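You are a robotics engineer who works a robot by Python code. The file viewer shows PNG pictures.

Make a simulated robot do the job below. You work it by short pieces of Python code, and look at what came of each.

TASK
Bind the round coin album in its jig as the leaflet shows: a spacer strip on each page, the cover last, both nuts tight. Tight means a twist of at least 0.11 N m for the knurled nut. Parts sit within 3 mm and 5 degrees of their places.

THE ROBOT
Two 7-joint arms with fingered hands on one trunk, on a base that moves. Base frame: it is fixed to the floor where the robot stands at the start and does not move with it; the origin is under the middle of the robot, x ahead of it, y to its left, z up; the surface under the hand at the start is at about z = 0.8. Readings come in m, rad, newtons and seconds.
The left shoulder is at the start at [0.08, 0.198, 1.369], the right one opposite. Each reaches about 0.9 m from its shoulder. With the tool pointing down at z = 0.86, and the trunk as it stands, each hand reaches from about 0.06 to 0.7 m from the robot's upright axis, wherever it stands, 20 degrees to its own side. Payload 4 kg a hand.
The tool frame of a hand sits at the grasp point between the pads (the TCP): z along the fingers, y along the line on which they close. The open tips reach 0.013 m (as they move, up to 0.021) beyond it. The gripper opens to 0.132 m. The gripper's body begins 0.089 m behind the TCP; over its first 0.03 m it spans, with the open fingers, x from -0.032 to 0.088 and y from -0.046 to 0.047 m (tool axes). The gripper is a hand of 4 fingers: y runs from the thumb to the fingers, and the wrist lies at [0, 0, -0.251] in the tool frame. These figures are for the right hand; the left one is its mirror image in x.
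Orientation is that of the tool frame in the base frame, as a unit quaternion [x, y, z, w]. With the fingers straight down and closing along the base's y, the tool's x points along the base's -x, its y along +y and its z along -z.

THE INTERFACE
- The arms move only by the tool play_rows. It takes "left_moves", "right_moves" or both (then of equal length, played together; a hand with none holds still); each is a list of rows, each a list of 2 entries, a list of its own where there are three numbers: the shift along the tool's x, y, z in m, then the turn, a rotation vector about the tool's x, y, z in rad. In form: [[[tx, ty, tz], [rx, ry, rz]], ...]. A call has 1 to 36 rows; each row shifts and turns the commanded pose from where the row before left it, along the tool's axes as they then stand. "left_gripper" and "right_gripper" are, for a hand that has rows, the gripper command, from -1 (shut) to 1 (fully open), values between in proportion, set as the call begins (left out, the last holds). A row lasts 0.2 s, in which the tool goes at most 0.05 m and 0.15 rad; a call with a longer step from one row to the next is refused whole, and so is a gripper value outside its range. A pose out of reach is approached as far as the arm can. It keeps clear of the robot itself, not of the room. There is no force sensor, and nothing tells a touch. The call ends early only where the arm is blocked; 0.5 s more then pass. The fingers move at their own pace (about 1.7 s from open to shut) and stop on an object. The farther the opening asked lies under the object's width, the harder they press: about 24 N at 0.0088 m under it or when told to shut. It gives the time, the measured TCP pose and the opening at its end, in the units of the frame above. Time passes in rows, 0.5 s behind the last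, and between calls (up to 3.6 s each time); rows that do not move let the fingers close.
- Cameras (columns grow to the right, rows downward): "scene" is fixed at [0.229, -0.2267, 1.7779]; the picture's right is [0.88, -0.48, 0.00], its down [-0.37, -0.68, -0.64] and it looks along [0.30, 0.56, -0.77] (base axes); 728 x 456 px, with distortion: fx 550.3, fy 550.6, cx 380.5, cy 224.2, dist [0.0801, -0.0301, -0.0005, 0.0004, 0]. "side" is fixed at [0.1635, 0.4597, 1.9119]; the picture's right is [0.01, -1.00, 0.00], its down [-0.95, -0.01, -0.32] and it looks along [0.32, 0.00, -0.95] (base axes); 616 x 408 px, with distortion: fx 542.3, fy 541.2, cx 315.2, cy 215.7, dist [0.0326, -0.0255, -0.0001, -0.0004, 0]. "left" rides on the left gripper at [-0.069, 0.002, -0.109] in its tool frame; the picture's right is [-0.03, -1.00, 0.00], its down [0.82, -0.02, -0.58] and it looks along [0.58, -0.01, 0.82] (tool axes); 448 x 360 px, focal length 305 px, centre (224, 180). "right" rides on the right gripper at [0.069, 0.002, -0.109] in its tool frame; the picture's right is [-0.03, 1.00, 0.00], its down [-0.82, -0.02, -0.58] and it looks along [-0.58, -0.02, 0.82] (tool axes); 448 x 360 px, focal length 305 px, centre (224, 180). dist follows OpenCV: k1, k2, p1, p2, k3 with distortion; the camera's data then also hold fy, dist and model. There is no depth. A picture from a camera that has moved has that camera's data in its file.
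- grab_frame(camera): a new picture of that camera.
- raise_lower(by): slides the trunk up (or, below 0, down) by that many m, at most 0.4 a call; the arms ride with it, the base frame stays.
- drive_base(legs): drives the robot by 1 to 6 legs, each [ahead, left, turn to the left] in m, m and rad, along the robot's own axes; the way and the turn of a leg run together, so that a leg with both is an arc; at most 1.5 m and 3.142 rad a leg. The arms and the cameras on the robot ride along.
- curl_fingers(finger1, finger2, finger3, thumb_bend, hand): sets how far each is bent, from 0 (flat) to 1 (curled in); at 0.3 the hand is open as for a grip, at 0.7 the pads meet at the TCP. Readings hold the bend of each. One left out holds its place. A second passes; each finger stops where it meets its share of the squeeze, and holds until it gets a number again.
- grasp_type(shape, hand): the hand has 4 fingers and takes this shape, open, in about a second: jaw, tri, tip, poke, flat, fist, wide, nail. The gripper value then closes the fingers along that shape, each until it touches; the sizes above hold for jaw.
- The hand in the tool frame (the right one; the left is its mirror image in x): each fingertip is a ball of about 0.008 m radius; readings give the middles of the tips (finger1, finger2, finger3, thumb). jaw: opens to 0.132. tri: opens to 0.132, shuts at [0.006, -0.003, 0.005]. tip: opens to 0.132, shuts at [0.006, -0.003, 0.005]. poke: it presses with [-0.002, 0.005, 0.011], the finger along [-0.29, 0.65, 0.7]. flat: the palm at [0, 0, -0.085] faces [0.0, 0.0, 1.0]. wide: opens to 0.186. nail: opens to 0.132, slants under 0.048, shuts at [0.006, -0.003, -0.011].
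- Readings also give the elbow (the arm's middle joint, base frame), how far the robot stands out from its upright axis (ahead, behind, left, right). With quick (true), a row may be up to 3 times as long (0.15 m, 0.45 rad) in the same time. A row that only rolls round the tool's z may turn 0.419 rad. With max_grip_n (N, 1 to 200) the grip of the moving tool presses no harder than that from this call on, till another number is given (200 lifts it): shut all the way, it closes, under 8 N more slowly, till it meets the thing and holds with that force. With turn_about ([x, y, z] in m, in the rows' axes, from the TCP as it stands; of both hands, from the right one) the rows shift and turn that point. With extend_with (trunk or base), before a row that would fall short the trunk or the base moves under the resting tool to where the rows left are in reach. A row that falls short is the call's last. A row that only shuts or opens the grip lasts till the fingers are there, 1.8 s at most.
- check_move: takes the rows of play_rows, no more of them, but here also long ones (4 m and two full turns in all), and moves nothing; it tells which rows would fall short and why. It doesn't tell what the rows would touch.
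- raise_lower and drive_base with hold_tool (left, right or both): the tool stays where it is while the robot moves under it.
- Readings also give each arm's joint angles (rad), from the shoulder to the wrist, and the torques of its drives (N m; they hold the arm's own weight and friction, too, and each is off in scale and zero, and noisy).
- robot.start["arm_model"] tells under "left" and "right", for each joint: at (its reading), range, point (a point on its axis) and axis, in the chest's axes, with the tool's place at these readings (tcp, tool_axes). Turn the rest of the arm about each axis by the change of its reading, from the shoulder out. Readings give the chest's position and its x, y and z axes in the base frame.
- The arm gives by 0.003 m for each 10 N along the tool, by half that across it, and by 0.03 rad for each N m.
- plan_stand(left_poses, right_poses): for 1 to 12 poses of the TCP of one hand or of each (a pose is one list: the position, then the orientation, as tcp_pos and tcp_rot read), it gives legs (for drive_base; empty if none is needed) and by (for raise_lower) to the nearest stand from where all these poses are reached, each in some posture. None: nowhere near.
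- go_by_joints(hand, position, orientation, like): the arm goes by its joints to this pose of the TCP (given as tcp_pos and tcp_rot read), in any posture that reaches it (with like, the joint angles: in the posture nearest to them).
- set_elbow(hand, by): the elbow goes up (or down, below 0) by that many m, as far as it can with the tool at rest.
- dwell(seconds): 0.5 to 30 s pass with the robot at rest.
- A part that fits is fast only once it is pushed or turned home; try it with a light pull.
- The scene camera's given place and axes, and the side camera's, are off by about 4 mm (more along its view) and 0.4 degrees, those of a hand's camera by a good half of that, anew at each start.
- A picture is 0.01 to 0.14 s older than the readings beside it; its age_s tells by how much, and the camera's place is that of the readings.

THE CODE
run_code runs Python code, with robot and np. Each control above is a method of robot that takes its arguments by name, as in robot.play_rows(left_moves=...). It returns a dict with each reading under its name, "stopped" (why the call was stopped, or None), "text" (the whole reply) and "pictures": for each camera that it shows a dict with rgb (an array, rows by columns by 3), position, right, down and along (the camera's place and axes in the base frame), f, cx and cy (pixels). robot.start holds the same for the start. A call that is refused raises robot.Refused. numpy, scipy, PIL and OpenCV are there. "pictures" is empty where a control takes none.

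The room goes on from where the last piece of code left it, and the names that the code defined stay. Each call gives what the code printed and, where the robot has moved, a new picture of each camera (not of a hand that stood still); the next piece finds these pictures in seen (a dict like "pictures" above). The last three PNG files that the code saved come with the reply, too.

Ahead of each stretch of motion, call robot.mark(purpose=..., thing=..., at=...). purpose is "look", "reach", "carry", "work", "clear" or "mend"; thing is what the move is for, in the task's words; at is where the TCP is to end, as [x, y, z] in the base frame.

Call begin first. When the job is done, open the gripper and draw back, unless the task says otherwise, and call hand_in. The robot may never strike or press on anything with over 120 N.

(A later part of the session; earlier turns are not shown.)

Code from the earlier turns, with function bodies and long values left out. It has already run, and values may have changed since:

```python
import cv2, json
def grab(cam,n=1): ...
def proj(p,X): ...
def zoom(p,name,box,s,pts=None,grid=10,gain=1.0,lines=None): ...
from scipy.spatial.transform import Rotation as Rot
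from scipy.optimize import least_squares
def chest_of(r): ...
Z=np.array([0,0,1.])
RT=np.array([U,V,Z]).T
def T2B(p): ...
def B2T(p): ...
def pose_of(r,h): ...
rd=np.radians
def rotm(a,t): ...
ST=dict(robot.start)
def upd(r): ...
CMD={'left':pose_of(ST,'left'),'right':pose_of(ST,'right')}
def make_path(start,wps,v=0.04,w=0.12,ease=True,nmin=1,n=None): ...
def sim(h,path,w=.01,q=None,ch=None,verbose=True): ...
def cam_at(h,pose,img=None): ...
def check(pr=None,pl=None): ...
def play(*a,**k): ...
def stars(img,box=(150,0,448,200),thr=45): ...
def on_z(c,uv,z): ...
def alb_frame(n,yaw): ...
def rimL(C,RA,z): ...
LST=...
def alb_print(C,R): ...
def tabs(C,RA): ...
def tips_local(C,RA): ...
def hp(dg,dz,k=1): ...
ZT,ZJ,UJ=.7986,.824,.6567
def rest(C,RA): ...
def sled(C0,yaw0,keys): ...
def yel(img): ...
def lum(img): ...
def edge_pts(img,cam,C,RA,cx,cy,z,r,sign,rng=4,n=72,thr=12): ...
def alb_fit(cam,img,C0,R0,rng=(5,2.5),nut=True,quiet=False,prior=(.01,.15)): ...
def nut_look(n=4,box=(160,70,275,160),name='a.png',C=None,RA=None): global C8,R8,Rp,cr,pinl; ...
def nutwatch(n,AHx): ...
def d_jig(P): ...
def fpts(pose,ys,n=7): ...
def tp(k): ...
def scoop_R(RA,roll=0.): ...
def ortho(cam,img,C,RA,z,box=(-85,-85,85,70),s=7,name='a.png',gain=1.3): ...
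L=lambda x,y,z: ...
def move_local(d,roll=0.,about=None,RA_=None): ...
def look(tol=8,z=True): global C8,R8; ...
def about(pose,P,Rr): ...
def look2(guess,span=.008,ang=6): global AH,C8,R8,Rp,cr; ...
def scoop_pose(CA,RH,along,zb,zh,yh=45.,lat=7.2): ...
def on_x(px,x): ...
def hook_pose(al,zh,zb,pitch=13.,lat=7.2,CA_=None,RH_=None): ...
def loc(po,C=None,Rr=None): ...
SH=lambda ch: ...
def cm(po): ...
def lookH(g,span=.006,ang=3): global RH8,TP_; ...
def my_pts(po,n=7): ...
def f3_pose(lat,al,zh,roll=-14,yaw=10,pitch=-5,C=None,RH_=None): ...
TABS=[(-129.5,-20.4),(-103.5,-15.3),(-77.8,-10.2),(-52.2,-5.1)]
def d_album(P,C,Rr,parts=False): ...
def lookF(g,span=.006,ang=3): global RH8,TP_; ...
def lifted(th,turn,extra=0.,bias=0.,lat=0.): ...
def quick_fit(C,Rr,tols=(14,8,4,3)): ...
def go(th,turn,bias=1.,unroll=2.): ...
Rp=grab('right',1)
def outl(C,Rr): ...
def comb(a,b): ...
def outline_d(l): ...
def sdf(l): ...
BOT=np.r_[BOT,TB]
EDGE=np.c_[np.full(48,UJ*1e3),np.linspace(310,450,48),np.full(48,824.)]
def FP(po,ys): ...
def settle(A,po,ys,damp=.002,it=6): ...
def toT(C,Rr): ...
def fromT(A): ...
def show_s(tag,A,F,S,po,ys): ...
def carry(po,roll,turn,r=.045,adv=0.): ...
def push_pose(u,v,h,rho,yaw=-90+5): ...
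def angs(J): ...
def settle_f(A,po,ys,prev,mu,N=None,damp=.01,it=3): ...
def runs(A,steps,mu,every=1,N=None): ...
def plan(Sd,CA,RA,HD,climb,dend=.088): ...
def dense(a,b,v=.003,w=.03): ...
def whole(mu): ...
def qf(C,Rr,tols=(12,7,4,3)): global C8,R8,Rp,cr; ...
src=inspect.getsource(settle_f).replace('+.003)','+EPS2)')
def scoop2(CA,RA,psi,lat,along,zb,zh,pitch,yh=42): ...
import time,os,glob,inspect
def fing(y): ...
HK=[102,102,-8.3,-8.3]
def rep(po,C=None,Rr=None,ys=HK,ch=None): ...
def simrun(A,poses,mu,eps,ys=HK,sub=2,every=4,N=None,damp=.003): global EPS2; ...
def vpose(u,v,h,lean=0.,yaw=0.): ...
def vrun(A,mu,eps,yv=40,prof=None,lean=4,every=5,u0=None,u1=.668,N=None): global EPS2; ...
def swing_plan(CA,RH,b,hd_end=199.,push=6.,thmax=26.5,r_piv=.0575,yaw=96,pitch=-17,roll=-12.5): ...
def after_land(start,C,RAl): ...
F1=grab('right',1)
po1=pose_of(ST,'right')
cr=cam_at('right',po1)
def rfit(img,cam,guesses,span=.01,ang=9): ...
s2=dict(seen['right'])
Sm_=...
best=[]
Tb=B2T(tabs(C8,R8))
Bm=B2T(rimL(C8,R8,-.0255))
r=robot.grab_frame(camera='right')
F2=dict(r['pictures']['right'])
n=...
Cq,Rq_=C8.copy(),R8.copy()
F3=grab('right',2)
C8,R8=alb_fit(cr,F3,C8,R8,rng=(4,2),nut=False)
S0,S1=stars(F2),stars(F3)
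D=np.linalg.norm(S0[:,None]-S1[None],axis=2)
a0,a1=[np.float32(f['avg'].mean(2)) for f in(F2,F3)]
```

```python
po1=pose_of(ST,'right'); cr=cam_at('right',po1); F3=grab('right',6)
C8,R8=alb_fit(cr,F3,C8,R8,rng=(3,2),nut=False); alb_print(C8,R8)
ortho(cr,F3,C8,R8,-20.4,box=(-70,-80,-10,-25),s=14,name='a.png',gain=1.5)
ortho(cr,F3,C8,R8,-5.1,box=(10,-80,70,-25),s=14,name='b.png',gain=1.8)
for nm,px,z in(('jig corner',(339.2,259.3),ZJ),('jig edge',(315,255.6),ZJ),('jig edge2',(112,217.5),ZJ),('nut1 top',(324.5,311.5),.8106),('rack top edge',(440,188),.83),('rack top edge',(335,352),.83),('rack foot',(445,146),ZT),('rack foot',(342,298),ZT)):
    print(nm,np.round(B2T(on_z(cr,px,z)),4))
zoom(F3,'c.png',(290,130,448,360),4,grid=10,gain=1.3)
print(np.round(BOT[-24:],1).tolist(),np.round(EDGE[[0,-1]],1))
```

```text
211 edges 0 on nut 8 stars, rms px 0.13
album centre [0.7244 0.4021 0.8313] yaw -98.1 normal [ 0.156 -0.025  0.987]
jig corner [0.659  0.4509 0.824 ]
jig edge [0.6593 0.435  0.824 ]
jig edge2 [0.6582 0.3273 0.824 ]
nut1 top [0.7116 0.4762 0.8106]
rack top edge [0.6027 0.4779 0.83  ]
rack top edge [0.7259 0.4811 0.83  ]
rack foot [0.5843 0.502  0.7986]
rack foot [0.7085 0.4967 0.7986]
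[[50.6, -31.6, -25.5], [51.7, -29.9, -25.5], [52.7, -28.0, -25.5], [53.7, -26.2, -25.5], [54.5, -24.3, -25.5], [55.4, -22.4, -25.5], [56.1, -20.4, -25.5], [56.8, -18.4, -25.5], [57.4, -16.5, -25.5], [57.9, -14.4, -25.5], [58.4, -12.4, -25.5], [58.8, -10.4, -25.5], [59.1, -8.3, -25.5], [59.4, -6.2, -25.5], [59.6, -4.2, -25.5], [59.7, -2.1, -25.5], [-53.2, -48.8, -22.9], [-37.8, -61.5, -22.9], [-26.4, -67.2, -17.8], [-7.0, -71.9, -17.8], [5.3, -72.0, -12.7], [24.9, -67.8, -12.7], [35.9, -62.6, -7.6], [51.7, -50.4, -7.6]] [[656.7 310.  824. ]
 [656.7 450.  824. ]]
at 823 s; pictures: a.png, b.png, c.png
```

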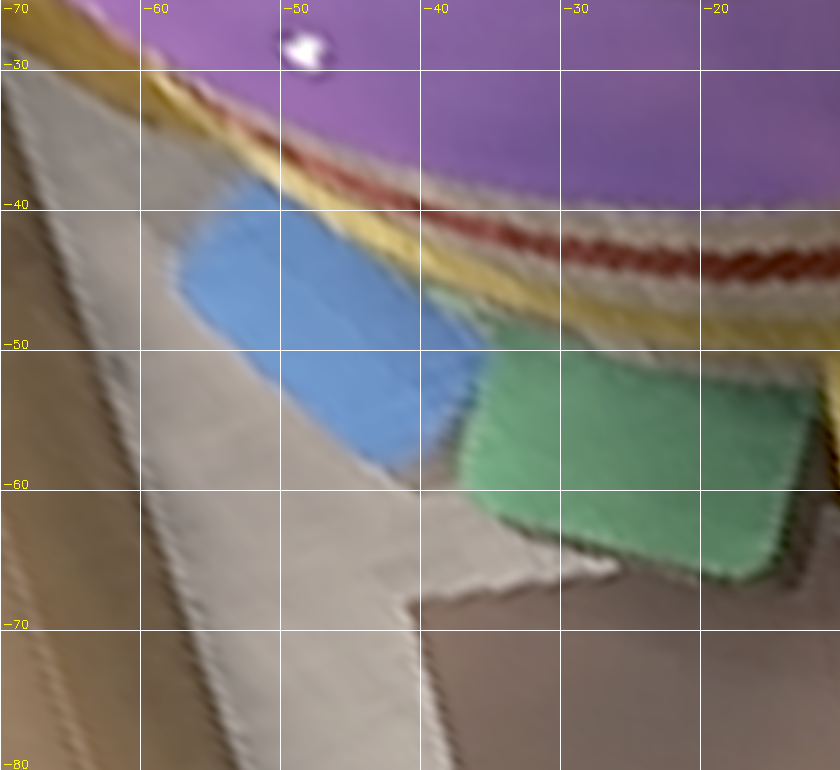

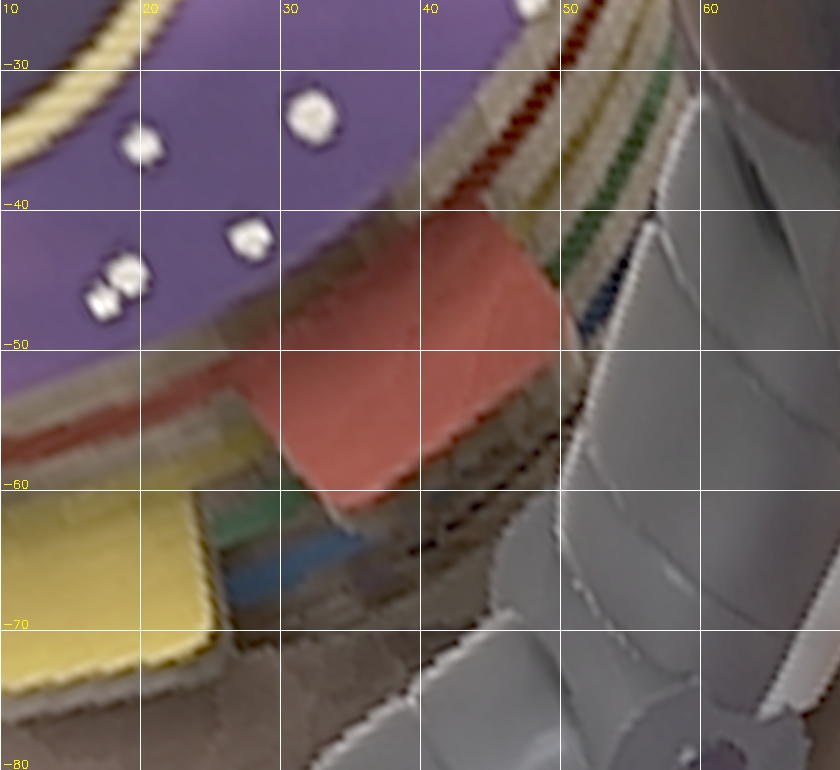

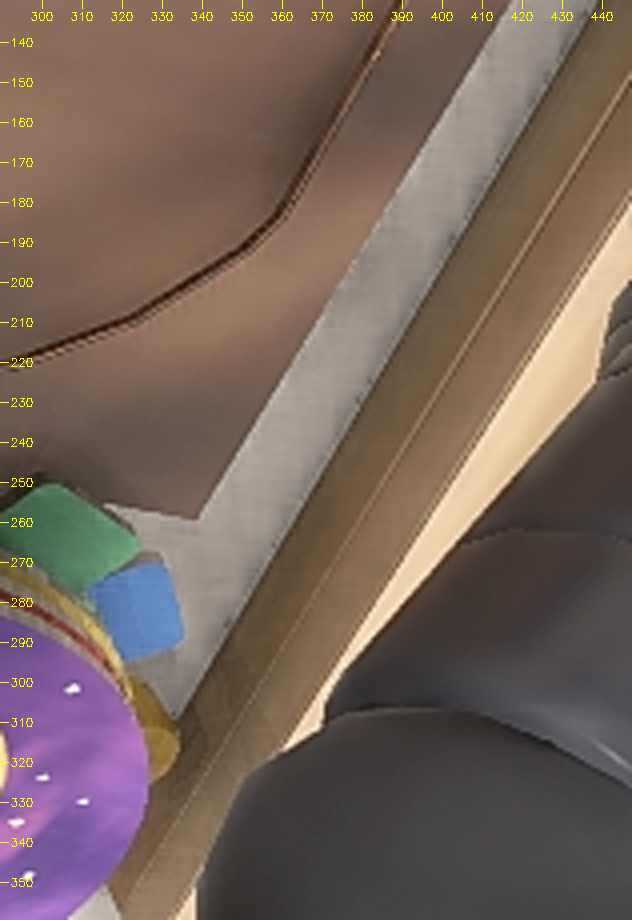

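```python
TABS0=list(TABS); UJ0=UJ; BOT0=BOT.copy(); EDGE0=EDGE.copy()
TABS=[(-133.5,-20.4),(-106.5,-15.3),(-79.,-10.2),(-53.,-5.1)]; UJ=.659; EDGE=EDGE0.copy(); EDGE[:,0]=659.
tb=[]
for a,z in TABS:
    e=np.array([np.cos(rd(a)),np.sin(rd(a))]); t=np.array([-e[1],e[0]])
    for s in(-9.5,9.5): tb.append(np.r_[e*71+t*s,z-2.5])
BOT=np.r_[BOT0[:-8],tb]
_sdf0=sdf
def pens_fix():
    s=src.replace('+.003)','+EPS2)').replace("np.maximum(-sdf((EDGE-C)@Rr)[0],0)","np.maximum(-sdf((EDGE-C)@Rr)[:5].min(0),0)")
    exec(s,globals())
pens_fix()
A0=toT(C8,R8); A0=(A0[0]+[0,0,.7],A0[1]); far=(T2B([.5,.3,1.]),po1[1]); EPS2=.002; N=None
for i in range(6): A0,F,S,N=settle_f(A0,far,[102]*4,(far,[102]*4),(.5,.6),N,damp=.3 if i<3 else .01)
show_s('rest',A0,F,S,far,[102]*4); N0=N
def dove(Pr,Pb,lean):
    "finger3's ball at Pr, finger2's at Pb (table mm); the wrist leans away from the jig"
    Pr,Pb=T2B(np.array(Pr,float))*1e-3,T2B(np.array(Pb,float))*1e-3; y=Pb-Pr; w=np.linalg.norm(y); y/=w; z=-Z+y*(y@Z); z/=np.linalg.norm(z)
    R=np.array([np.cross(y,z),y,z]).T@Rot.from_rotvec([0,rd(lean),0]).as_matrix(); return ((Pr+Pb)/2-R@np.array([-.018,0,.005]),R),w*500
def nest(A,hr,hb,lean):
    "ball places at which both fingers touch tab side and rim"
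    def f(x):
        po,y=dove([x[0],x[1],798.6+hr],[x[2],x[3],798.6+hb],lean); P,rad=FP(po,[y]*4); D=(sdf((P-A[0])@A[1])-rad).reshape(7,4,30).min(2)
        return [D[0,2]-.3,D[4,2],D[0,1]-1.8,D[1,1]]
    s=least_squares(f,[674,353,692,465]); x=s.x; return np.array([x[0],x[1],798.6+hr]),np.array([x[2],x[3],798.6+hb])
for hr,hb,lean in((22,12,8),(22,12,15),(16,12,15),(25,11.5,18)):
    Pr,Pb=nest(A0,hr,hb,lean); po,y=dove(Pr,Pb,lean); P,rad=FP(po,[y+6,y+6,y+7,102])
    print(hr,hb,lean,np.round(Pr,1),np.round(Pb,1),'y %.1f'%y,'local',np.round((np.array([Pr,Pb])-A0[0])@A0[1],1).tolist(),'jig',np.round((d_jig(T2B(P)*1e-3)*1e3-rad).reshape(4,30).min(1),1),'wrist',np.round(B2T(po[0]-po[1][:,2]*.251),3),'%.3f'%np.linalg.norm(po[0]-po[1][:,2]*.251-SH(chest_of(ST))))
```

```text
rest c [724. 402. 832.] tilt 8.6 yaw -98 f1 [  54 -295  160] f2 [  36 -264  159] f3 [ 214 -164  137] F [0. 0. 0. 0.] parts [0. 0. 0. 0. 0. 0. 0.] tab/jig [1.7 1.3]
Traceback (most recent call last):
  File "code478", line 28, in <module>
    print(hr,hb,lean,np.round(Pr,1),np.round(Pb,1),'y %.1f'%y,'local',np.round((np.array([Pr,Pb])-A0[0])@A0[1],1).tolist(),'jig',np.round((d_jig(T2B(P)*1e-3)*1e3-rad).reshape(4,30).min(1),1),'wrist',np.round(B2T(po[0]-po[1][:,2]*.251),3),'%.3f'%np.linalg.norm(po[0]-po[1][:,2]*.251-SH(chest_of(ST))))
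                                                                                                                                                 ~~~^^^
  File "code5", line 42, in T2B
    def T2B(p): return RT@np.array(p,float)
                       ~~^~~~~~~~~~~~~~~~~~
ValueError: matmul: Input operand 1 has a mismatch in its core dimension 0, with gufunc signature (n?,k),(k,m?)->(n?,m?) (size 120 is different from 3)
at 823 s; pictures: none, as the robot has not moved
```

```python
TB_=lambda P:np.asarray(P,float)@RT.T
for hr,hb,lean in((22,12,8),(22,12,15),(16,12,15),(25,11.5,18)):
    Pr,Pb=nest(A0,hr,hb,lean); po,y=dove(Pr,Pb,lean); P,rad=FP(po,[y+6,y+6,y+7,102])
    print(hr,hb,lean,np.round(Pr,1),np.round(Pb,1),'y %.1f'%y,'local',np.round((np.array([Pr,Pb])-A0[0])@A0[1],1).tolist(),'jig',np.round((d_jig(TB_(P)*1e-3)*1e3-rad).reshape(4,30).min(1),1),'wrist',np.round(B2T(po[0]-po[1][:,2]*.251),3),'%.3f'%np.linalg.norm(po[0]-po[1][:,2]*.251-SH(chest_of(ST))))
def show_d(tag,A,F,S,po,ys):
    P,rad=FP(po,ys); l=(P[[30,60]]-A[0])@A[1]; n_=A[1][:,2]
    print(tag,'c',np.round(A[0],0),'tilt %.1f hd %.0f yaw %.0f'%(np.degrees(np.arccos(n_[2])),np.degrees(np.arctan2(-n_[1],-n_[0]))%360,np.degrees(np.arctan2(A[1][1,0],A[1][0,0]))),'blue',np.round(l[0]).astype(int),'red',np.round(l[1]).astype(int),'F',np.round(F.sum(0),1),'parts',np.round(F.sum(1)[:5],1),'t/j',np.round(S,1),'fj %.0f'%(d_jig(TB_(P)*1e-3)*1e3-rad).min())
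def drun(A,N,keys,mu,step=1.5):
    "keys: (Pr,Pb,lean,extra closing)"
    prev=None
    for k0,k1 in zip(keys[:-1],keys[1:]):
        n=max(2,int(np.ceil(max(np.linalg.norm(k1[0]-k0[0]),np.linalg.norm(k1[1]-k0[1]),abs(k1[3]-k0[3])*1.5,abs(k1[2]-k0[2]))/step)))
        for t in np.arange(0 if prev is None else 1,n+1)/n:
            m=[a+(b-a)*t for a,b in zip(k0,k1)]; po,y=dove(m[0],m[1],m[2]); ys=[y+6,y-m[3],y-m[3],102]
            A,F,S,N=settle_f(A,po,ys,prev or (po,ys),mu,N,damp=.01,it=2); prev=(po,ys)
        show_d('h %.0f/%.0f cl %.0f'%(k1[0][2]-798.6,k1[1][2]-798.6,k1[3]),A,F,S,po,ys)
    return A,N
t0=time.time(); EPS2=.01
Pr,Pb=nest(A0,22,12,12)
def shifted(du,hr,hb,lean,cl):
    a=Pr+[-du,0,0]; b=Pb+[-du,0,0]; a[2]=798.6+hr; b[2]=798.6+hb; L0=np.linalg.norm(Pb-Pr); d=(a-b); hh=np.sqrt(L0**2-d[2]**2)/np.hypot(d[0],d[1]); a[:2]=b[:2]+d[:2]*hh
    return a,b,lean,cl
keys=[shifted(*k) for k in((0,22,12,12,-3),(0,22,12,12,4),(0,34,13,13,4),(-1,48,16,14,4),(15,50,20,15,4),(30,52,26,16,4),(50,52,34,16,4),(70,46,38,12,4),(85,40,36,5,4))]
for mu in((.05,.6),(.5,.6)):
    print(mu); A,N=drun(A0,N0,keys,mu)
print(time.time()-t0)
```

```text
22 12 8 [672.8 355.5 820.6] [692.8 466.3 810.6] y 56.5 local [[53.4, -42.0, -17.5], [-59.0, -36.5, -26.9]] jig [20.4 33.   4.6 15.4] wrist [0.704 0.43  1.071] 0.590
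22 12 15 [672.3 356.1 820.6] [692.7 466.2 810.6] y 56.2 local [[53.0, -42.7, -17.6], [-59.0, -36.6, -26.9]] jig [20.8 32.9  4.  19.3] wrist [0.735 0.424 1.067] 0.612
16 12 15 [669.9 357.8 814.6] [692.7 466.3 810.6] y 55.4 local [[51.6, -44.3, -23.9], [-59.0, -36.5, -26.9]] jig [21.1 33.1  1.5 11. ] wrist [0.731 0.411 1.064] 0.604
25 11.5 18 [673.2 355.6 823.6] [692.4 466.1 810.1] y 56.5 local [[53.3, -42.2, -14.5], [-58.7, -36.8, -27.4]] jig [20.6 32.5  5.  25.1] wrist [0.749 0.43  1.064] 0.627
(0.05, 0.6)
h 22/12 cl 4 c [724. 403. 832.] tilt 8.7 hd 172 yaw -98 blue [-54 -37 -27] red [ 50 -42 -18] F [0.  5.7 6.4 0. ] parts [6.  3.4 0.  0.  2.7] t/j [1.2 0. ] fj 6
h 34/13 cl 4 c [725. 405. 836.] tilt 13.3 hd 170 yaw -100 blue [-51 -36 -33] red [ 51 -42 -14] F [0.  5.3 5.  0. ] parts [4.5 2.8 0.  0.  3. ] t/j [1.7 0. ] fj 9
h 48/16 cl 4 c [722. 400. 832.] tilt 8.6 hd 168 yaw -99 blue [-58 -35 -22] red [ 42 -42   8] F [0.  1.1 0.3 0. ] parts [0.5 1.  0.  0.  0. ] t/j [1.7 1.9] fj 19
h 50/20 cl 4 c [722. 396. 832.] tilt 8.9 hd 176 yaw -93 blue [-64 -46 -20] red [ 37 -63   6] F [0.  1.1 0.  0. ] parts [0.  1.1 0.  0.  0. ] t/j [1.8 1.6] fj 14
h 52/26 cl 4 c [722. 396. 832.] tilt 8.9 hd 176 yaw -94 blue [-63 -62 -16] red [ 38 -78   6] F [0. 0. 0. 0.] parts [0. 0. 0. 0. 0.] t/j [1.7 1.3] fj 4
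h 52/34 cl 4 c [722. 396. 832.] tilt 8.9 hd 176 yaw -94 blue [-61 -83 -12] red [ 41 -98   3] F [0. 0. 0. 0.] parts [0. 0. 0. 0. 0.] t/j [1.7 1.3] fj 7
h 46/38 cl 4 c [722. 396. 832.] tilt 8.8 hd 176 yaw -94 blue [ -60 -104  -11] red [  44 -117   -6] F [0. 0. 0. 0.] parts [0. 0. 0. 0. 0.] t/j [1.7 1.3] fj 9
h 40/36 cl 4 c [722. 396. 832.] tilt 8.8 hd 176 yaw -94 blue [ -59 -118  -16] red [  45 -131  -14] F [0. 0. 0. 0.] parts [0. 0. 0. 0. 0.] t/j [1.7 1.3] fj 6
(0.5, 0.6)
h 22/12 cl 4 c [724. 403. 832.] tilt 8.6 hd 171 yaw -98 blue [-54 -37 -27] red [ 50 -42 -18] F [0.  5.8 6.4 0. ] parts [5.9 3.7 0.  0.  2.6] t/j [1.4 0.8] fj 6
h 34/13 cl 4 c [725. 405. 836.] tilt 12.9 hd 199 yaw -98 blue [-54 -36 -26] red [ 50 -42 -18] F [0.  6.1 6.1 0. ] parts [5.9 3.6 0.  0.  2.8] t/j [0.8 0. ] fj 9
h 48/16 cl 4 c [727. 407. 842.] tilt 19.4 hd 209 yaw -98 blue [-54 -36 -26] red [ 50 -42 -19] F [0.  6.5 6.1 0. ] parts [6.  3.6 0.  0.  3. ] t/j [0.8 0. ] fj 19
h 50/20 cl 4 c [712. 406. 843.] tilt 20.6 hd 201 yaw -98 blue [-54 -36 -26] red [ 50 -42 -18] F [0.  6.7 6.3 0. ] parts [6.  3.6 0.  0.  3.4] t/j [0.8 0. ] fj 14
h 52/26 cl 4 c [697. 405. 844.] tilt 22.5 hd 191 yaw -99 blue [-54 -36 -26] red [ 50 -42 -18] F [0.  6.9 6.5 0. ] parts [6.2 3.7 0.  0.  3.6] t/j [0.7 0. ] fj 4
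h 52/34 cl 4 c [676. 403. 845.] tilt 25.1 hd 178 yaw -99 blue [-54 -36 -26] red [ 50 -42 -17] F [0.  7.3 7.  0. ] parts [6.5 3.8 0.  0.  4. ] t/j [0.4 0.4] fj 7
h 46/38 cl 4 c [656. 404. 853.] tilt 13.7 hd 168 yaw -97 blue [-54 -36 -27] red [ 50 -44 -19] F [0.  6.8 5.5 0. ] parts [4.5 3.6 0.  0.  4.1] t/j [0.  1.5] fj 9
h 40/36 cl 4 c [639. 403. 855.] tilt 7.8 hd 155 yaw -97 blue [-54 -36 -27] red [ 50 -43 -20] F [0.  6.3 5.3 0. ] parts [4.6 3.5 0.  0.  3.5] t/j [0.  1.2] fj 6
38.562522172927856
at 823 s; pictures: none, as the robot has not moved
```

```python
def dove(Pr,Pb,lean,asym=0.):
    "finger3's ball at Pr, finger2's at Pb (table mm); the wrist leans away from the jig; finger3 curled more by asym"
    Pr,Pb=T2B(np.array(Pr,float))*1e-3,T2B(np.array(Pb,float))*1e-3; y=Pb-Pr; w=np.linalg.norm(y); y/=w; z=-Z+y*(y@Z); z/=np.linalg.norm(z)
    R=np.array([np.cross(y,z),y,z]).T@Rot.from_rotvec([0,rd(lean),0]).as_matrix(); return ((Pr+Pb)/2-R@np.array([-.018,asym*1e-3,.005]),R),w*500+asym,w*500-asym
def nest(A,hr,hb,lean,asym):
    def f(x):
        po,yb,yr=dove([x[0],x[1],798.6+hr],[x[2],x[3],798.6+hb],lean,asym); P,rad=FP(po,[yb,yb,yr,102]); D=(sdf((P-A[0])@A[1])-rad).reshape(7,4,30).min(2)
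        return [D[0,2]-.3,D[4,2],D[0,1]-1.,D[1,1]]
    x=least_squares(f,[674,353,692,465]).x; return np.array([x[0],x[1],798.6+hr]),np.array([x[2],x[3],798.6+hb])
def shifted(du,hr,hb,lean,cl,dv=0.):
    a=Pr+[-du,dv,0]; b=Pb+[-du,dv,0]; a[2]=798.6+hr; b[2]=798.6+hb; L0=np.linalg.norm(Pb-Pr); d=(a-b); hh=np.sqrt(L0**2-d[2]**2)/np.hypot(d[0],d[1]); a[:2]=b[:2]+d[:2]*hh
    return a,b,lean,cl
def drun(A,N,keys,mu,asym,cb,cr_,step=2.,err=(0,0,0),every=1):
    prev=None; err=np.array(err,float)
    for i,(k0,k1) in enumerate(zip(keys[:-1],keys[1:])):
        n=max(2,int(np.ceil(max(np.linalg.norm(k1[0]-k0[0]),np.linalg.norm(k1[1]-k0[1]),abs(k1[3]-k0[3])*12,abs(k1[2]-k0[2]))/step)))
        for t in np.arange(0 if prev is None else 1,n+1)/n:
            m=[a+(b-a)*t for a,b in zip(k0,k1)]; po,yb,yr=dove(m[0]+err,m[1]+err,m[2],asym); ys=[yb+3,yb-(m[3]*cb if m[3]>0 else m[3]*8),yr-(m[3]*cr_ if m[3]>0 else m[3]*8),102]
            A,F,S,N=settle_f(A,po,ys,prev or (po,ys),mu,N,damp=.01,it=2); prev=(po,ys)
        if i%every==0 or i==len(keys)-2: show_d('h %.0f/%.0f'%(k1[0][2]-798.6,k1[1][2]-798.6),A,F,S,po,ys)
    return A,N
t0=time.time()
for asym,lean,cb,cr_ in((9,15,3,8),(6,15,4,10)):
    Pr,Pb=nest(A0,21,12,lean,asym); po,yb,yr=dove(Pr,Pb,lean,asym); print(asym,lean,np.round(Pr,1),np.round(Pb,1),'y',round(yb,1),round(yr,1))
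    keys=[shifted(*k) for k in((0,21,12,lean,-.5),(0,21,12,lean,1),(0,32,13,lean+1,1),(-1,44,16,lean+3,1),(15,47,20,lean+5,1),(30,49,26,lean+6,1),(50,50,34,lean+6,1),(70,45,38,lean,1),(85,40,36,lean-6,1))]
    A,N=drun(A0,N0,keys,(.05,.6),asym,cb,cr_)
print(time.time()-t0)
```

```text
9 15 [671.1 357.2 819.6] [693.5 465.7 810.6] y 64.6 46.6
h 21/12 c [727. 406. 834.] tilt 10.6 hd 197 yaw -96 blue [-55 -36 -26] red [ 45 -46 -27] F [0.  5.7 7.4 0. ] parts [6.9 3.4 0.  0.  2.8] t/j [1.5 0. ] fj 6
h 32/13 c [729. 409. 838.] tilt 14.9 hd 211 yaw -95 blue [-54 -36 -26] red [ 45 -47 -27] F [0.  6.8 6.3 0. ] parts [5.8 4.  0.  0.  3.3] t/j [0.5 0. ] fj 7
h 44/16 c [731. 411. 843.] tilt 20.2 hd 215 yaw -95 blue [-54 -36 -26] red [ 46 -48 -27] F [0.  7.3 6.  0. ] parts [5.9 3.8 0.  0.  3.6] t/j [0.9 0. ] fj 15
h 47/20 c [717. 409. 846.] tilt 25.1 hd 208 yaw -95 blue [-55 -36 -28] red [ 44 -47 -33] F [0.  4.7 3.5 0. ] parts [2.5 3.1 0.  0.  2.6] t/j [1. 0.] fj 12
h 49/26 c [703. 408. 848.] tilt 27.4 hd 209 yaw -93 blue [-57 -36 -24] red [ 42 -48 -35] F [0.  3.6 2.4 0. ] parts [1.3 2.4 0.  0.  2.3] t/j [1.3 0. ] fj 5
h 50/34 c [711. 400. 837.] tilt 14.7 hd 180 yaw -89 blue [-65 -63 -21] red [ 32 -89 -12] F [0. 0. 0. 0.] parts [0. 0. 0. 0. 0.] t/j [1.6 1.4] fj 7
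h 45/38 c [711. 400. 837.] tilt 14.7 hd 180 yaw -89 blue [-65 -84 -22] red [  32 -107  -21] F [0. 0. 0. 0.] parts [0. 0. 0. 0. 0.] t/j [1.6 1.4] fj 10
h 40/36 c [711. 400. 837.] tilt 14.7 hd 180 yaw -89 blue [-65 -98 -28] red [  32 -121  -30] F [0. 0. 0. 0.] parts [0. 0. 0. 0. 0.] t/j [1.6 1.4] fj 6
6 15 [671.3 357.  819.6] [693.4 465.7 810.6] y 61.6 49.6
h 21/12 c [729. 408. 837.] tilt 14.1 hd 212 yaw -94 blue [-55 -36 -26] red [ 41 -47 -35] F [0.  5.5 4.9 0. ] parts [4.7 3.1 0.  0.  2.6] t/j [1.6 0. ] fj 6
h 32/13 c [731. 410. 843.] tilt 20.0 hd 219 yaw -93 blue [-55 -35 -28] red [ 41 -47 -37] F [0.  4.4 3.6 0. ] parts [3.6 2.2 0.  0.  2.3] t/j [1.4 0. ] fj 7
h 44/16 c [733. 412. 847.] tilt 25.4 hd 220 yaw -93 blue [-55 -35 -27] red [ 41 -47 -37] F [0.  4.9 3.3 0. ] parts [3.6 2.2 0.  0.  2.4] t/j [1.2 0. ] fj 15
h 47/20 c [718. 410. 849.] tilt 28.3 hd 216 yaw -93 blue [-56 -36 -27] red [ 40 -46 -39] F [0.  3.3 2.5 0. ] parts [1.7 2.2 0.  0.  1.8] t/j [1.2 0. ] fj 11
h 49/26 c [704. 409. 849.] tilt 29.6 hd 213 yaw -92 blue [-56 -36 -24] red [ 39 -47 -39] F [0.  3.5 2.3 0. ] parts [1.  2.6 0.  0.  2.2] t/j [1. 0.] fj 4
h 50/34 c [707. 381. 838.] tilt 14.7 hd 180 yaw -75 blue [-94 -39 -21] red [ -8 -84 -12] F [0. 0. 0. 0.] parts [0. 0. 0. 0. 0.] t/j [1.5 1.5] fj 7
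h 45/38 c [708. 381. 838.] tilt 14.7 hd 180 yaw -75 blue [-99 -59 -22] red [ -12 -103  -21] F [0. 0. 0. 0.] parts [0. 0. 0. 0. 0.] t/j [1.5 1.6] fj 9
h 40/36 c [708. 381. 838.] tilt 14.7 hd 180 yaw -76 blue [-103  -72  -28] red [ -16 -116  -30] F [0. 0. 0. 0.] parts [0. 0. 0. 0. 0.] t/j [1.5 1.5] fj 6
49.39876341819763
at 823 s; pictures: none, as the robot has not moved
```

```python
t0=time.time(); asym,lean,cb,cr_=8,15,4,8
Pr,Pb=nest(A0,21,12,lean,asym); po,yb,yr=dove(Pr,Pb,lean,asym); print(asym,lean,np.round(Pr,1),np.round(Pb,1),'y',round(yb,1),round(yr,1))
KS=((0,21,12,15,-.5),(0,21,12,15,1),(0,32,12.5,16,1),(-1,42,13.5,17,1),(15,45,14.5,18,1,1),(30,46,16,18,1,2),(50,46,19,18,1,2),(65,44,21,16,1,2),(80,41,22,13,1,2),(95,38.5,22,10,1,2))
keys=[shifted(*k) for k in KS]
for mu,err in(((.05,.6),(0,0,0)),((.6,.6),(0,0,0)),((.2,.6),(2,-1.5,1.5))):
    print(mu,err); A,N=drun(A0,N0,keys,mu,asym,cb,cr_,err=err)
print(time.time()-t0)
for k in keys:
    po,_,_=dove(*k[:3],asym); print(np.round(B2T(po[0]-po[1][:,2]*.251),3),'%.3f'%np.linalg.norm(po[0]-po[1][:,2]*.251-SH(chest_of(ST))),end=' | ')
```

```text
8 15 [671.2 357.1 819.6] [693.4 465.7 810.6] y 63.6 47.6
(0.05, 0.6) (0, 0, 0)
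h 21/12 c [727. 406. 834.] tilt 10.6 hd 197 yaw -96 blue [-54 -36 -26] red [ 45 -46 -27] F [0.  7.  7.9 0. ] parts [7.5 4.1 0.  0.  3.2] t/j [1. 0.] fj 6
h 32/12 c [730. 409. 841.] tilt 17.9 hd 215 yaw -94 blue [-55 -35 -27] red [ 43 -47 -33] F [0.  5.1 4.5 0. ] parts [4.4 2.6 0.  0.  2.6] t/j [1.6 0. ] fj 7
h 42/14 c [731. 411. 845.] tilt 22.4 hd 221 yaw -94 blue [-55 -35 -28] red [ 44 -47 -33] F [0.  5.4 4.1 0. ] parts [4.5 2.4 0.  0.  2.6] t/j [1.2 0. ] fj 13
h 45/14 c [717. 412. 847.] tilt 24.9 hd 219 yaw -95 blue [-56 -36 -29] red [ 43 -46 -35] F [0.  4.  3.3 0. ] parts [2.6 2.6 0.  0.  2. ] t/j [1.2 0. ] fj 9
h 46/16 c [702. 412. 847.] tilt 25.5 hd 216 yaw -95 blue [-55 -36 -29] red [ 43 -46 -35] F [0.  4.2 3.3 0. ] parts [2.7 2.7 0.  0.  2.1] t/j [1.1 0. ] fj 6
h 46/19 c [684. 410. 848.] tilt 27.6 hd 201 yaw -96 blue [-55 -36 -35] red [ 44 -44 -37] F [0.  3.6 2.4 0. ] parts [1.3 2.6 0.  0.  2.1] t/j [1.  1.1] fj 5
h 44/21 c [712. 407. 837.] tilt 14.6 hd 180 yaw -91 blue [-55 -79 -37] red [  41 -100  -22] F [0. 0. 0. 0.] parts [0. 0. 0. 0. 0.] t/j [1.6 1.4] fj 5
h 41/22 c [712. 407. 837.] tilt 14.6 hd 180 yaw -91 blue [-54 -94 -40] red [  42 -114  -28] F [0. 0. 0. 0.] parts [0. 0. 0. 0. 0.] t/j [1.6 1.4] fj 5
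h 38/22 c [712. 407. 837.] tilt 14.6 hd 180 yaw -91 blue [ -54 -108  -44] red [  43 -129  -34] F [0. 0. 0. 0.] parts [0. 0. 0. 0. 0.] t/j [1.6 1.4] fj 4
(0.6, 0.6) (0, 0, 0)
h 21/12 c [724. 404. 832.] tilt 8.6 hd 171 yaw -99 blue [-52 -37 -26] red [ 47 -43 -19] F [ 0.   9.8 10.5  0. ] parts [11.1  5.6  0.   0.   3.6] t/j [1.6 1.1] fj 6
h 32/12 c [725. 406. 836.] tilt 12.3 hd 201 yaw -99 blue [-52 -37 -26] red [ 47 -43 -20] F [0.  9.9 9.9 0. ] parts [10.9  5.6  0.   0.   3.3] t/j [0.5 0. ] fj 7
h 42/14 c [727. 409. 840.] tilt 16.8 hd 213 yaw -98 blue [-52 -36 -25] red [ 47 -43 -21] F [ 0.  10.1  9.5  0. ] parts [10.6  5.7  0.   0.   3.3] t/j [0.8 0. ] fj 13
h 45/14 c [712. 410. 841.] tilt 18.2 hd 214 yaw -98 blue [-52 -36 -25] red [ 47 -44 -21] F [ 0.  10.1  9.4  0. ] parts [10.   5.7  0.   0.   3.7] t/j [1.2 4.2] fj 9
h 46/16 c [699. 409. 842.] tilt 19.2 hd 200 yaw -100 blue [-52 -39 -30] red [ 47 -44 -21] F [0.  9.1 9.6 0. ] parts [7.2 6.8 0.  0.  4.8] t/j [0.2 4.4] fj 6
h 46/19 c [680. 409. 846.] tilt 16.2 hd 191 yaw -100 blue [-51 -38 -34] red [ 47 -45 -21] F [0.  8.1 8.9 0. ] parts [6.1 5.6 0.  0.  5.3] t/j [0.  4.1] fj 5
h 44/21 c [664. 408. 850.] tilt 12.6 hd 186 yaw -100 blue [-50 -39 -35] red [ 48 -45 -21] F [0.  8.2 7.8 0. ] parts [5.5 5.6 0.  0.  4.9] t/j [0.  2.5] fj 5
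h 41/22 c [648. 408. 852.] tilt 9.0 hd 177 yaw -99 blue [-50 -39 -36] red [ 48 -45 -22] F [0.  7.9 7.3 0. ] parts [5.2 5.3 0.  0.  4.7] t/j [0.  1.3] fj 5
h 38/22 c [632. 408. 853.] tilt 6.2 hd 173 yaw -98 blue [-50 -38 -36] red [ 48 -45 -22] F [0.  7.7 7.1 0. ] parts [5.5 4.9 0.  0.  4.4] t/j [0.  1.1] fj 4
(0.2, 0.6) (2, -1.5, 1.5)
h 21/12 c [726. 403. 832.] tilt 8.6 hd 176 yaw -98 blue [-52 -36 -24] red [ 46 -43 -18] F [ 0.   9.9 11.2  0. ] parts [11.4  5.1  0.   0.   4.7] t/j [1.2 0. ] fj 8
h 32/12 c [728. 406. 836.] tilt 13.0 hd 205 yaw -97 blue [-52 -36 -24] red [ 46 -44 -20] F [ 0.  10.3  9.6  0. ] parts [10.1  5.4  0.   0.   4.4] t/j [0.8 0. ] fj 9
h 42/14 c [730. 408. 841.] tilt 17.7 hd 217 yaw -96 blue [-52 -35 -24] red [ 46 -45 -21] F [ 0.  10.1  9.1  0. ] parts [9.6 5.2 0.  0.  4.4] t/j [1. 0.] fj 16
h 45/14 c [715. 410. 842.] tilt 19.7 hd 218 yaw -96 blue [-53 -36 -24] red [ 46 -46 -23] F [0.  9.6 8.6 0. ] parts [8.8 5.2 0.  0.  4.2] t/j [0.9 0. ] fj 11
h 46/16 c [703. 410. 844.] tilt 22.1 hd 210 yaw -96 blue [-53 -37 -27] red [ 46 -47 -26] F [0.  8.1 7.7 0. ] parts [6.8 5.  0.  0.  4. ] t/j [0.5 1.2] fj 5
h 46/19 c [684. 408. 845.] tilt 22.8 hd 192 yaw -98 blue [-52 -37 -33] red [ 47 -46 -26] F [0.  8.2 7.5 0. ] parts [6.2 5.2 0.  0.  4.3] t/j [0. 2.] fj 4
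h 44/21 c [669. 407. 848.] tilt 21.0 hd 180 yaw -99 blue [-50 -36 -38] red [ 48 -45 -26] F [0.  7.4 7.1 0. ] parts [5.  4.8 0.  0.  4.8] t/j [0.  1.5] fj 4
h 41/22 c [652. 407. 852.] tilt 14.6 hd 180 yaw -98 blue [-50 -37 -38] red [ 48 -46 -26] F [0.  7.4 5.9 0. ] parts [4.5 4.5 0.  0.  4.3] t/j [0.  1.4] fj 4
h 38/22 c [636. 407. 854.] tilt 10.5 hd 179 yaw -98 blue [-50 -37 -38] red [ 48 -46 -27] F [0.  6.9 5.9 0. ] parts [5.1 4.2 0.  0.  3.5] t/j [0. 1.] fj 4
89.78054594993591
[0.733 0.414 1.067] 0.606 | [0.733 0.414 1.067] 0.606 | [0.742 0.437 1.069] 0.623 | [0.751 0.457 1.07 ] 0.640 | [0.741 0.461 1.07 ] 0.634 | [0.725 0.461 1.072] 0.622 | [0.704 0.454 1.075] 0.601 | [0.679 0.447 1.078] 0.577 | [0.649 0.441 1.081] 0.551 | [0.62  0.438 1.082] 0.529 |
at 823 s; pictures: none, as the robot has not moved
```

```python
NUT1=np.array([.7135,.477])
def rep2(po,ys,C=None,Rr=None):
    C=C8 if C is None else C; Rr=R8 if Rr is None else Rr
    a,r=fpts(po,ys,n=9); P=B2T(a); D=(sdf((a-C)@Rr*1e3)-r*1e3).min(0).reshape(4,-1).min(1)
    nut=(comb(np.hypot(P[:,0]-NUT1[0],P[:,1]-NUT1[1])-.0095,P[:,2]-.8106)-r).min(); rack=(comb(comb(.491-P[:,1],P[:,0]-.753),P[:,2]-.83)-r).min()
    print('album',np.round(D,1),'jig',np.round(((d_jig(a)-r)*1e3).reshape(4,-1).min(1),1),'nut %.0f rack %.0f table %.1f'%(nut*1e3,rack*1e3,(P[:,2]-r).min()*1e3-798.6))
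bend=lambda y:.3+(74-y)/165
lean=14; Pr,Pb=nest(A0,21,12,lean,asym); G0,yb,yr=dove(Pr,Pb,lean,asym); YO=[yb+7,yb+7,yr+11,102]; print(np.round(YO,1),np.round([bend(y) for y in YO],3))
now=pose_of(ST,'right'); off=CMD['right'][0]-now[0]; dR=np.eye(3); print('off',np.round(B2T(off)*1e3,1)); off=T2B([.0025,-.0005,-.0008])
p,R=CMD['right']; UP=[(p+T2B([-.001*k,-.001*k,z]),R) for k,z in((1,.008),(2,.026),(2,.042))]
for po in UP: rep2(po,HK)
HV_=(G0[0]+T2B([.004,-.001,.048]),G0[1]); pa=make_path(UP[-1],[cm((HV_[0]+Z*.012,HV_[1])),cm(HV_)],v=.015,w=.12); print(len(pa))
for po in pa: rep2(po,[90,90,20,8]); 
DN=[(G0[0]+T2B([du,dv,z]),G0[1]) for du,dv,z in((.004,-.001,.048),(.0035,-.001,.034),(.003,-.001,.022),(.0025,-.001,.012),(.001,-.0005,.004),(0,0,0))]
for po in DN: rep2(po,YO)
sim('right',UP+pa+DN,w=.11); check(UP+pa+[cm(po) for po in DN])
```

```text
[ 70.6  70.6  58.6 102. ] [0.32  0.32  0.393 0.13 ]
off [ 2.5 -0.6  1.8]
album [80.8 59.7 12.6 48.2] jig [39.7 35.4 11.6 17.4] nut 106 rack 38 table 37.0
album [93.7 73.5 24.9 56.2] jig [57.7 52.8 29.6 35.4] nut 117 rack 54 table 55.0
album [105.3  85.3  38.5  65.4] jig [73.7 68.6 45.6 51.4] nut 127 rack 68 table 71.0
7
album [91.6 70.3 24.2 51.5] jig [64.  58.4 31.3 39.6] nut 109 rack 59 table 56.7
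album [82.9 62.1 23.7 42.6] jig [66.9 62.2 37.  45.3] nut 91 rack 54 table 62.1
album [76.3 57.  25.4 40.7] jig [70.2 65.2 42.8 48.9] nut 78 rack 50 table 65.6
album [70.6 52.8 28.4 38.6] jig [72.2 69.6 47.2 50.9] nut 68 rack 46 table 67.8
album [65.3 48.  30.1 37.7] jig [72.  73.2 49.5 51.9] nut 62 rack 41 table 69.2
album [59.3 41.7 28.2 35.3] jig [69.1 72.5 47.5 49.6] nut 55 rack 35 table 66.5
album [53.5 34.9 18.9 26.5] jig [62.3 67.1 39.3 40.3] nut 46 rack 26 table 57.1
album [39.6 18.3 28.1 78. ] jig [43.8 48.5 38.7 66.1] nut 40 rack 26 table 51.4
album [33.1  8.7 16.9 67.6] jig [33.  40.9 25.4 52.1] nut 26 rack 16 table 37.4
album [24.6  6.2  8.4 58. ] jig [25.6 36.9 14.6 40.1] nut 15 rack 8 table 25.4
album [19.5  5.2  6.  50.6] jig [21.8 35.7  7.2 30.1] nut 6 rack 4 table 15.4
album [18.5  4.1  6.5 45. ] jig [21.3 34.7  3.1 22.1] nut 1 rack 3 table 7.4
album [18.7  4.2  6.6 42.3] jig [21.6 34.1  2.1 18.1] nut 1 rack 3 table 3.4
right rows 16 ik err 0.0002 leaflet clr 0.063 q end [-0.2   0.5   0.5   0.52  0.88 -2.19 -0.04] qmin [-0.2  -0.01  0.5   0.47  0.88 -2.52 -0.55] qmax [-0.1   0.5   0.91  0.91  1.21 -2.19  0.09]
every row is in reach
at 823 s; pictures: scene, side
```

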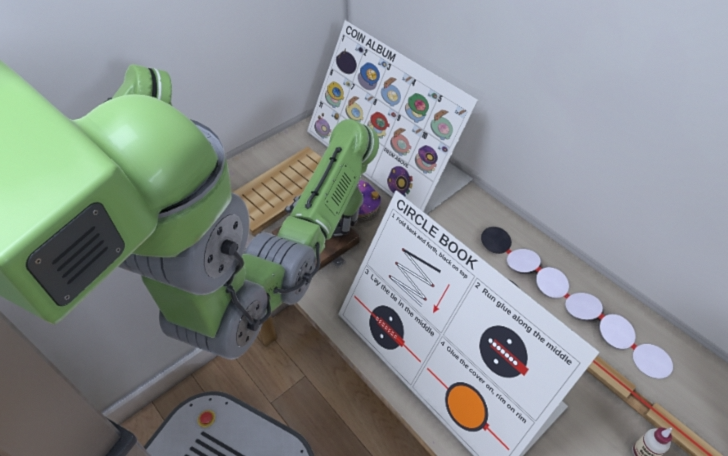

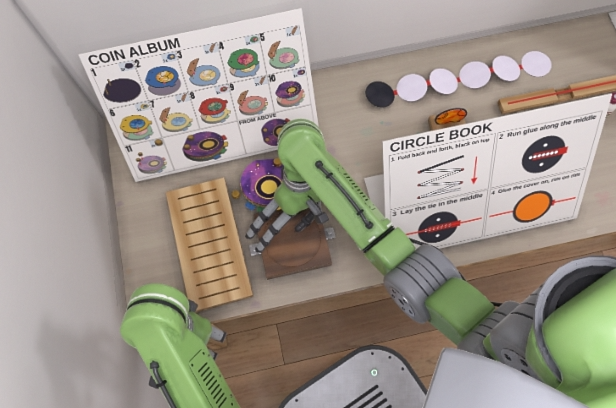

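```python
YO=[62,yb+6,yr+11,102]
robot.mark(purpose='mend',thing='coin album',at=HV_[0].tolist())
play(right=UP,max_grip_n=30)
upd(robot.curl_fingers(finger1=bend(YO[0]),finger2=bend(YO[1]),finger3=bend(YO[2]),thumb_bend=0.,hand='right')); print(ST['right_bend'])
play(right=pa); print(ST['right_bend'],ST['right_fingertips'])
Cq,Rq_=C8.copy(),R8.copy()
def lookD(guess=None,n=3,name='a.png',box=(0,0,448,360),s=3):
    global C8,R8,Rp,cr
    Rp=grab('right',n); po=pose_of(ST,'right'); cr=cam_at('right',po)
    ns,C,Rr=rfit(Rp,cr,guess or [(C8,R8)],span=.005,ang=4); C8,R8=alb_fit(cr,Rp,C,Rr,rng=(4,2),nut=False); alb_print(C8,R8); n_=B2T(R8[:,2])
    print('t',ST['time'],'tilt %.1f hd %.0f'%(np.degrees(np.arccos(n_[2])),np.degrees(np.arctan2(-n_[1],-n_[0]))%360),'bend',ST['right_bend'],'y',np.round(np.array(ST['right_fingertips'])[:,1]*1e3,1),'tq',np.round(ST['right_joint torques'],2)); l=tips_local(C8,R8)
    print('balls',np.round(B2T(np.array(ST['right_fingertips'])[1:3]@po[1].T+po[0])*1e3-[0,0,798.6],1).tolist())
    TL=[]
    for a,z in TABS:
        e=np.array([np.cos(rd(a)),np.sin(rd(a)),0]); t=np.array([-e[1],e[0],0]); TL.append(proj(cr,C8+np.array([e*r_+t*s_+[0,0,z] for r_,s_ in((59,-10.5),(71.5,-10.5),(71.5,10.5),(59,10.5))])*1e-3@R8.T))
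    zoom(Rp,name,box,s,grid=20,gain=1.5,lines=TL+[proj(cr,np.array([T2B([UJ,v,ZJ]) for v in(.309,.451)]))]); return ns,l
lookD();
```

```text
right n 3 err mm [-3.4  0.4 -1.1] mrad [ -2. -12.  -5.] w 0.0786 q [-0.106, -0.038, 0.93, 0.929, 1.225, -2.543, -0.407] t 823.7
[0.31, 0.32, 0.51, 0.38]
right n 7 err mm [-2.2  0.8 -1.3] mrad [-5. -3.  2.] w 0.1451 q [-0.194, 0.429, 0.707, 0.517, 1.018, -2.407, 0.112] t 826.8
[0.37, 0.32, 0.39, 0.3] [[0.0176, 0.0629, 0.0051], [-0.0187, 0.0706, 0.0044], [-0.0179, -0.059, 0.0048], [0.0198, -0.0957, -0.0087]]
216 edges 0 on nut 17 stars, rms px 0.13
album centre [0.7242 0.402  0.8313] yaw -98.1 normal [ 0.163 -0.027  0.986]
t 826.8 tilt 9.5 hd 171 bend [0.37, 0.32, 0.39, 0.3] y [ 62.9  70.6 -59.  -95.7] tq [-0.2  21.49 14.11  9.81 -0.03 -0.08  0.07]
[[-60.8, -74.2, 21.2], [-65.6, -37.5, 18.6], [63.2, -47.6, 28.4], [95.8, -86.6, 47.5]]
balls [[699.9, 471.7, 57.5], [673.4, 345.3, 68.3]]
at 827 s; pictures: scene, right, side, a.png
```

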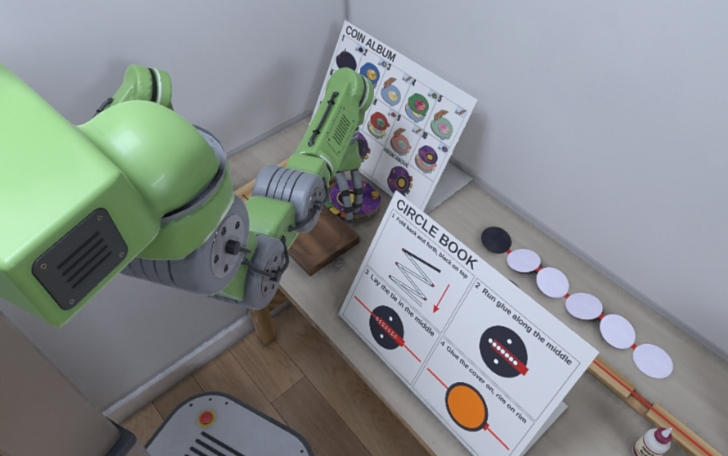

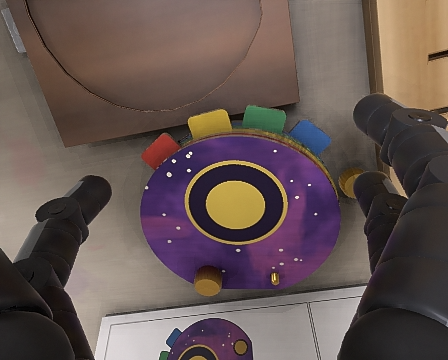

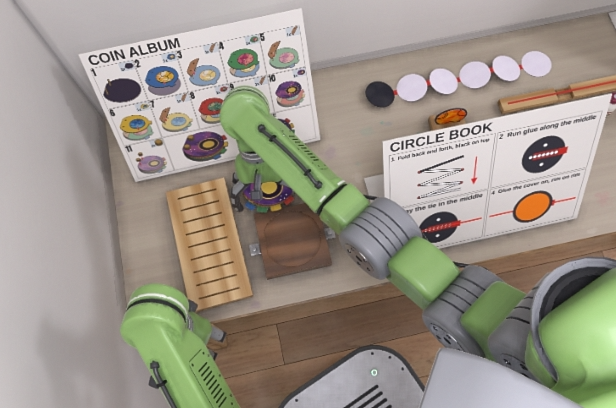

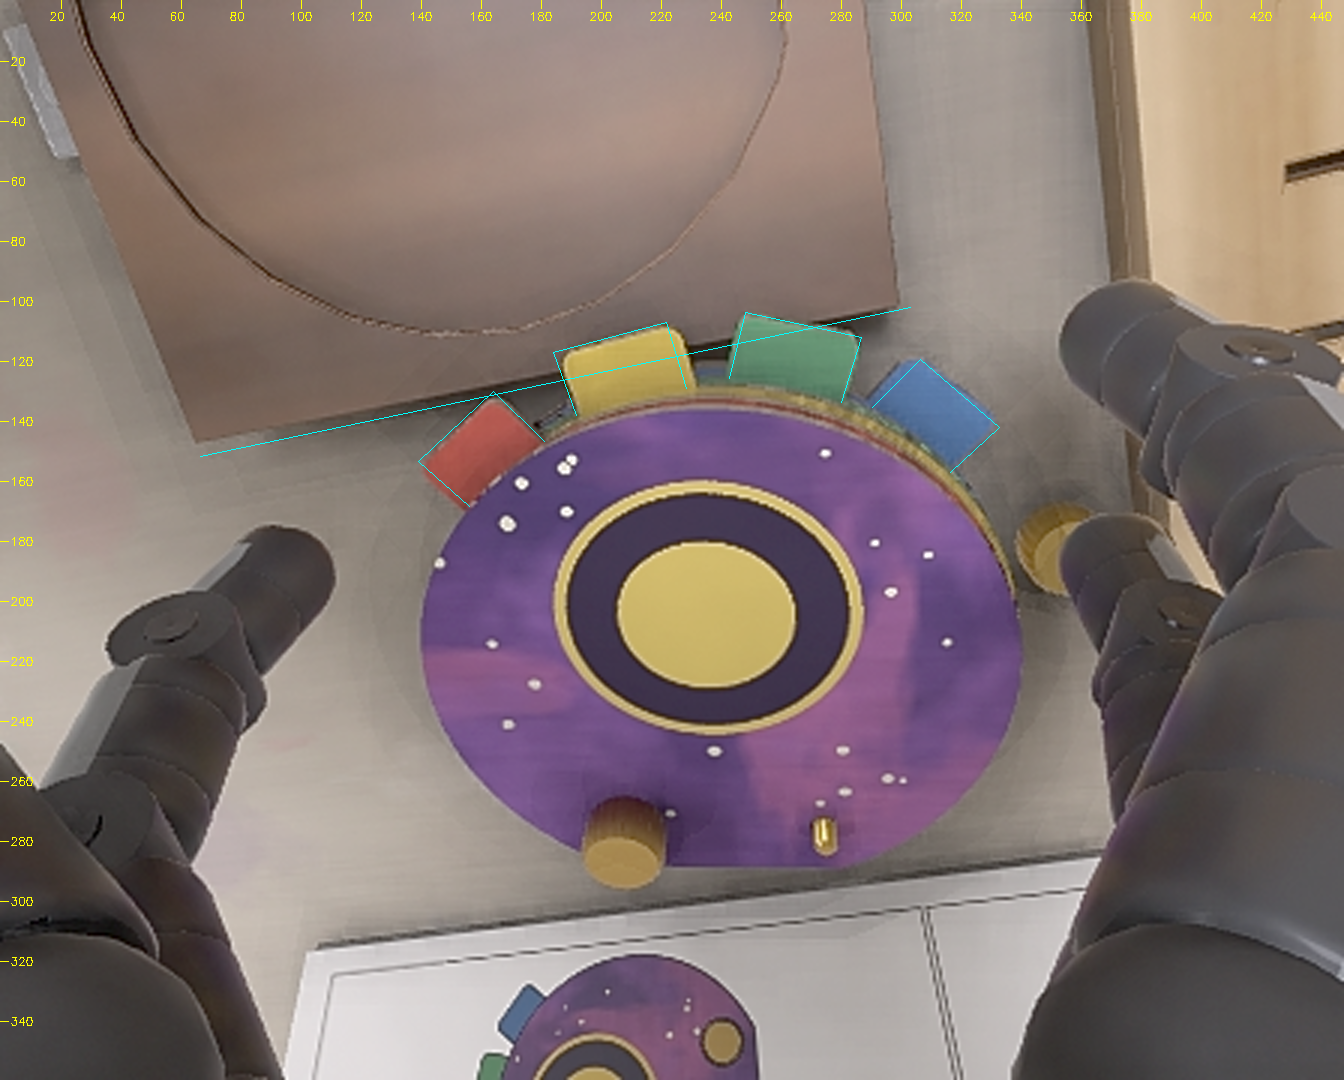

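```python
off=T2B([.0021,-.0010,-.0005])
robot.mark(purpose='mend',thing='coin album',at=G0[0].tolist())
play(right=[cm(po) for po in DN[1:]])
lookD(); print('wanted',np.round(Pb-[0,0,798.6],1),np.round(Pr-[0,0,798.6],1))
po=pose_of(ST,'right'); print('closed balls would be',np.round(B2T(np.array([[-.018,yb*1e-3,.005],[-.018,-yr*1e-3,.005]])@po[1].T+po[0])*1e3-[0,0,798.6],1).tolist())
print('local wanted',np.round((np.array([Pb,Pr])-A0[0])@A0[1],1).tolist(),'now',np.round((np.array([[-.018,yb*1e-3,.005],[-.018,-yr*1e-3,.005]])@po[1].T+po[0]-C8)@R8*1e3,1).tolist())
```

```text
right n 5 err mm [-2.1 -0.8 -0.5] mrad [-5. -3.  2.] w 0.1451 q [-0.197, 0.463, 0.546, 0.55, 0.902, -2.241, -0.01] t 828.2
216 edges 0 on nut 17 stars, rms px 0.13
album centre [0.724  0.4014 0.8317] yaw -98.2 normal [ 0.163 -0.027  0.986]
t 828.2 tilt 9.5 hd 171 bend [0.37, 0.32, 0.39, 0.3] y [ 62.9  70.6 -59.  -95.7] tq [ 0.26 21.02 13.76  9.98 -0.03 -0.2   0.1 ]
[[-59.4, -70.4, -26.0], [-64.3, -33.7, -28.7], [64.5, -43.7, -18.9], [97.2, -82.7, 0.2]]
balls [[695.6, 470.6, 10.6], [669.1, 344.2, 21.4]]
wanted [693.4 465.7  12. ] [671.3 357.1  21. ]
closed balls would be [[693.4, 463.9, 10.8], [671.4, 355.3, 20.2]]
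local wanted [[-58.6, -35.8, -26.8], [52.1, -43.7, -18.7]] now [[-57.4, -35.0, -28.7], [53.2, -42.8, -20.0]]
at 828 s; pictures: scene, right, side, a.png
```

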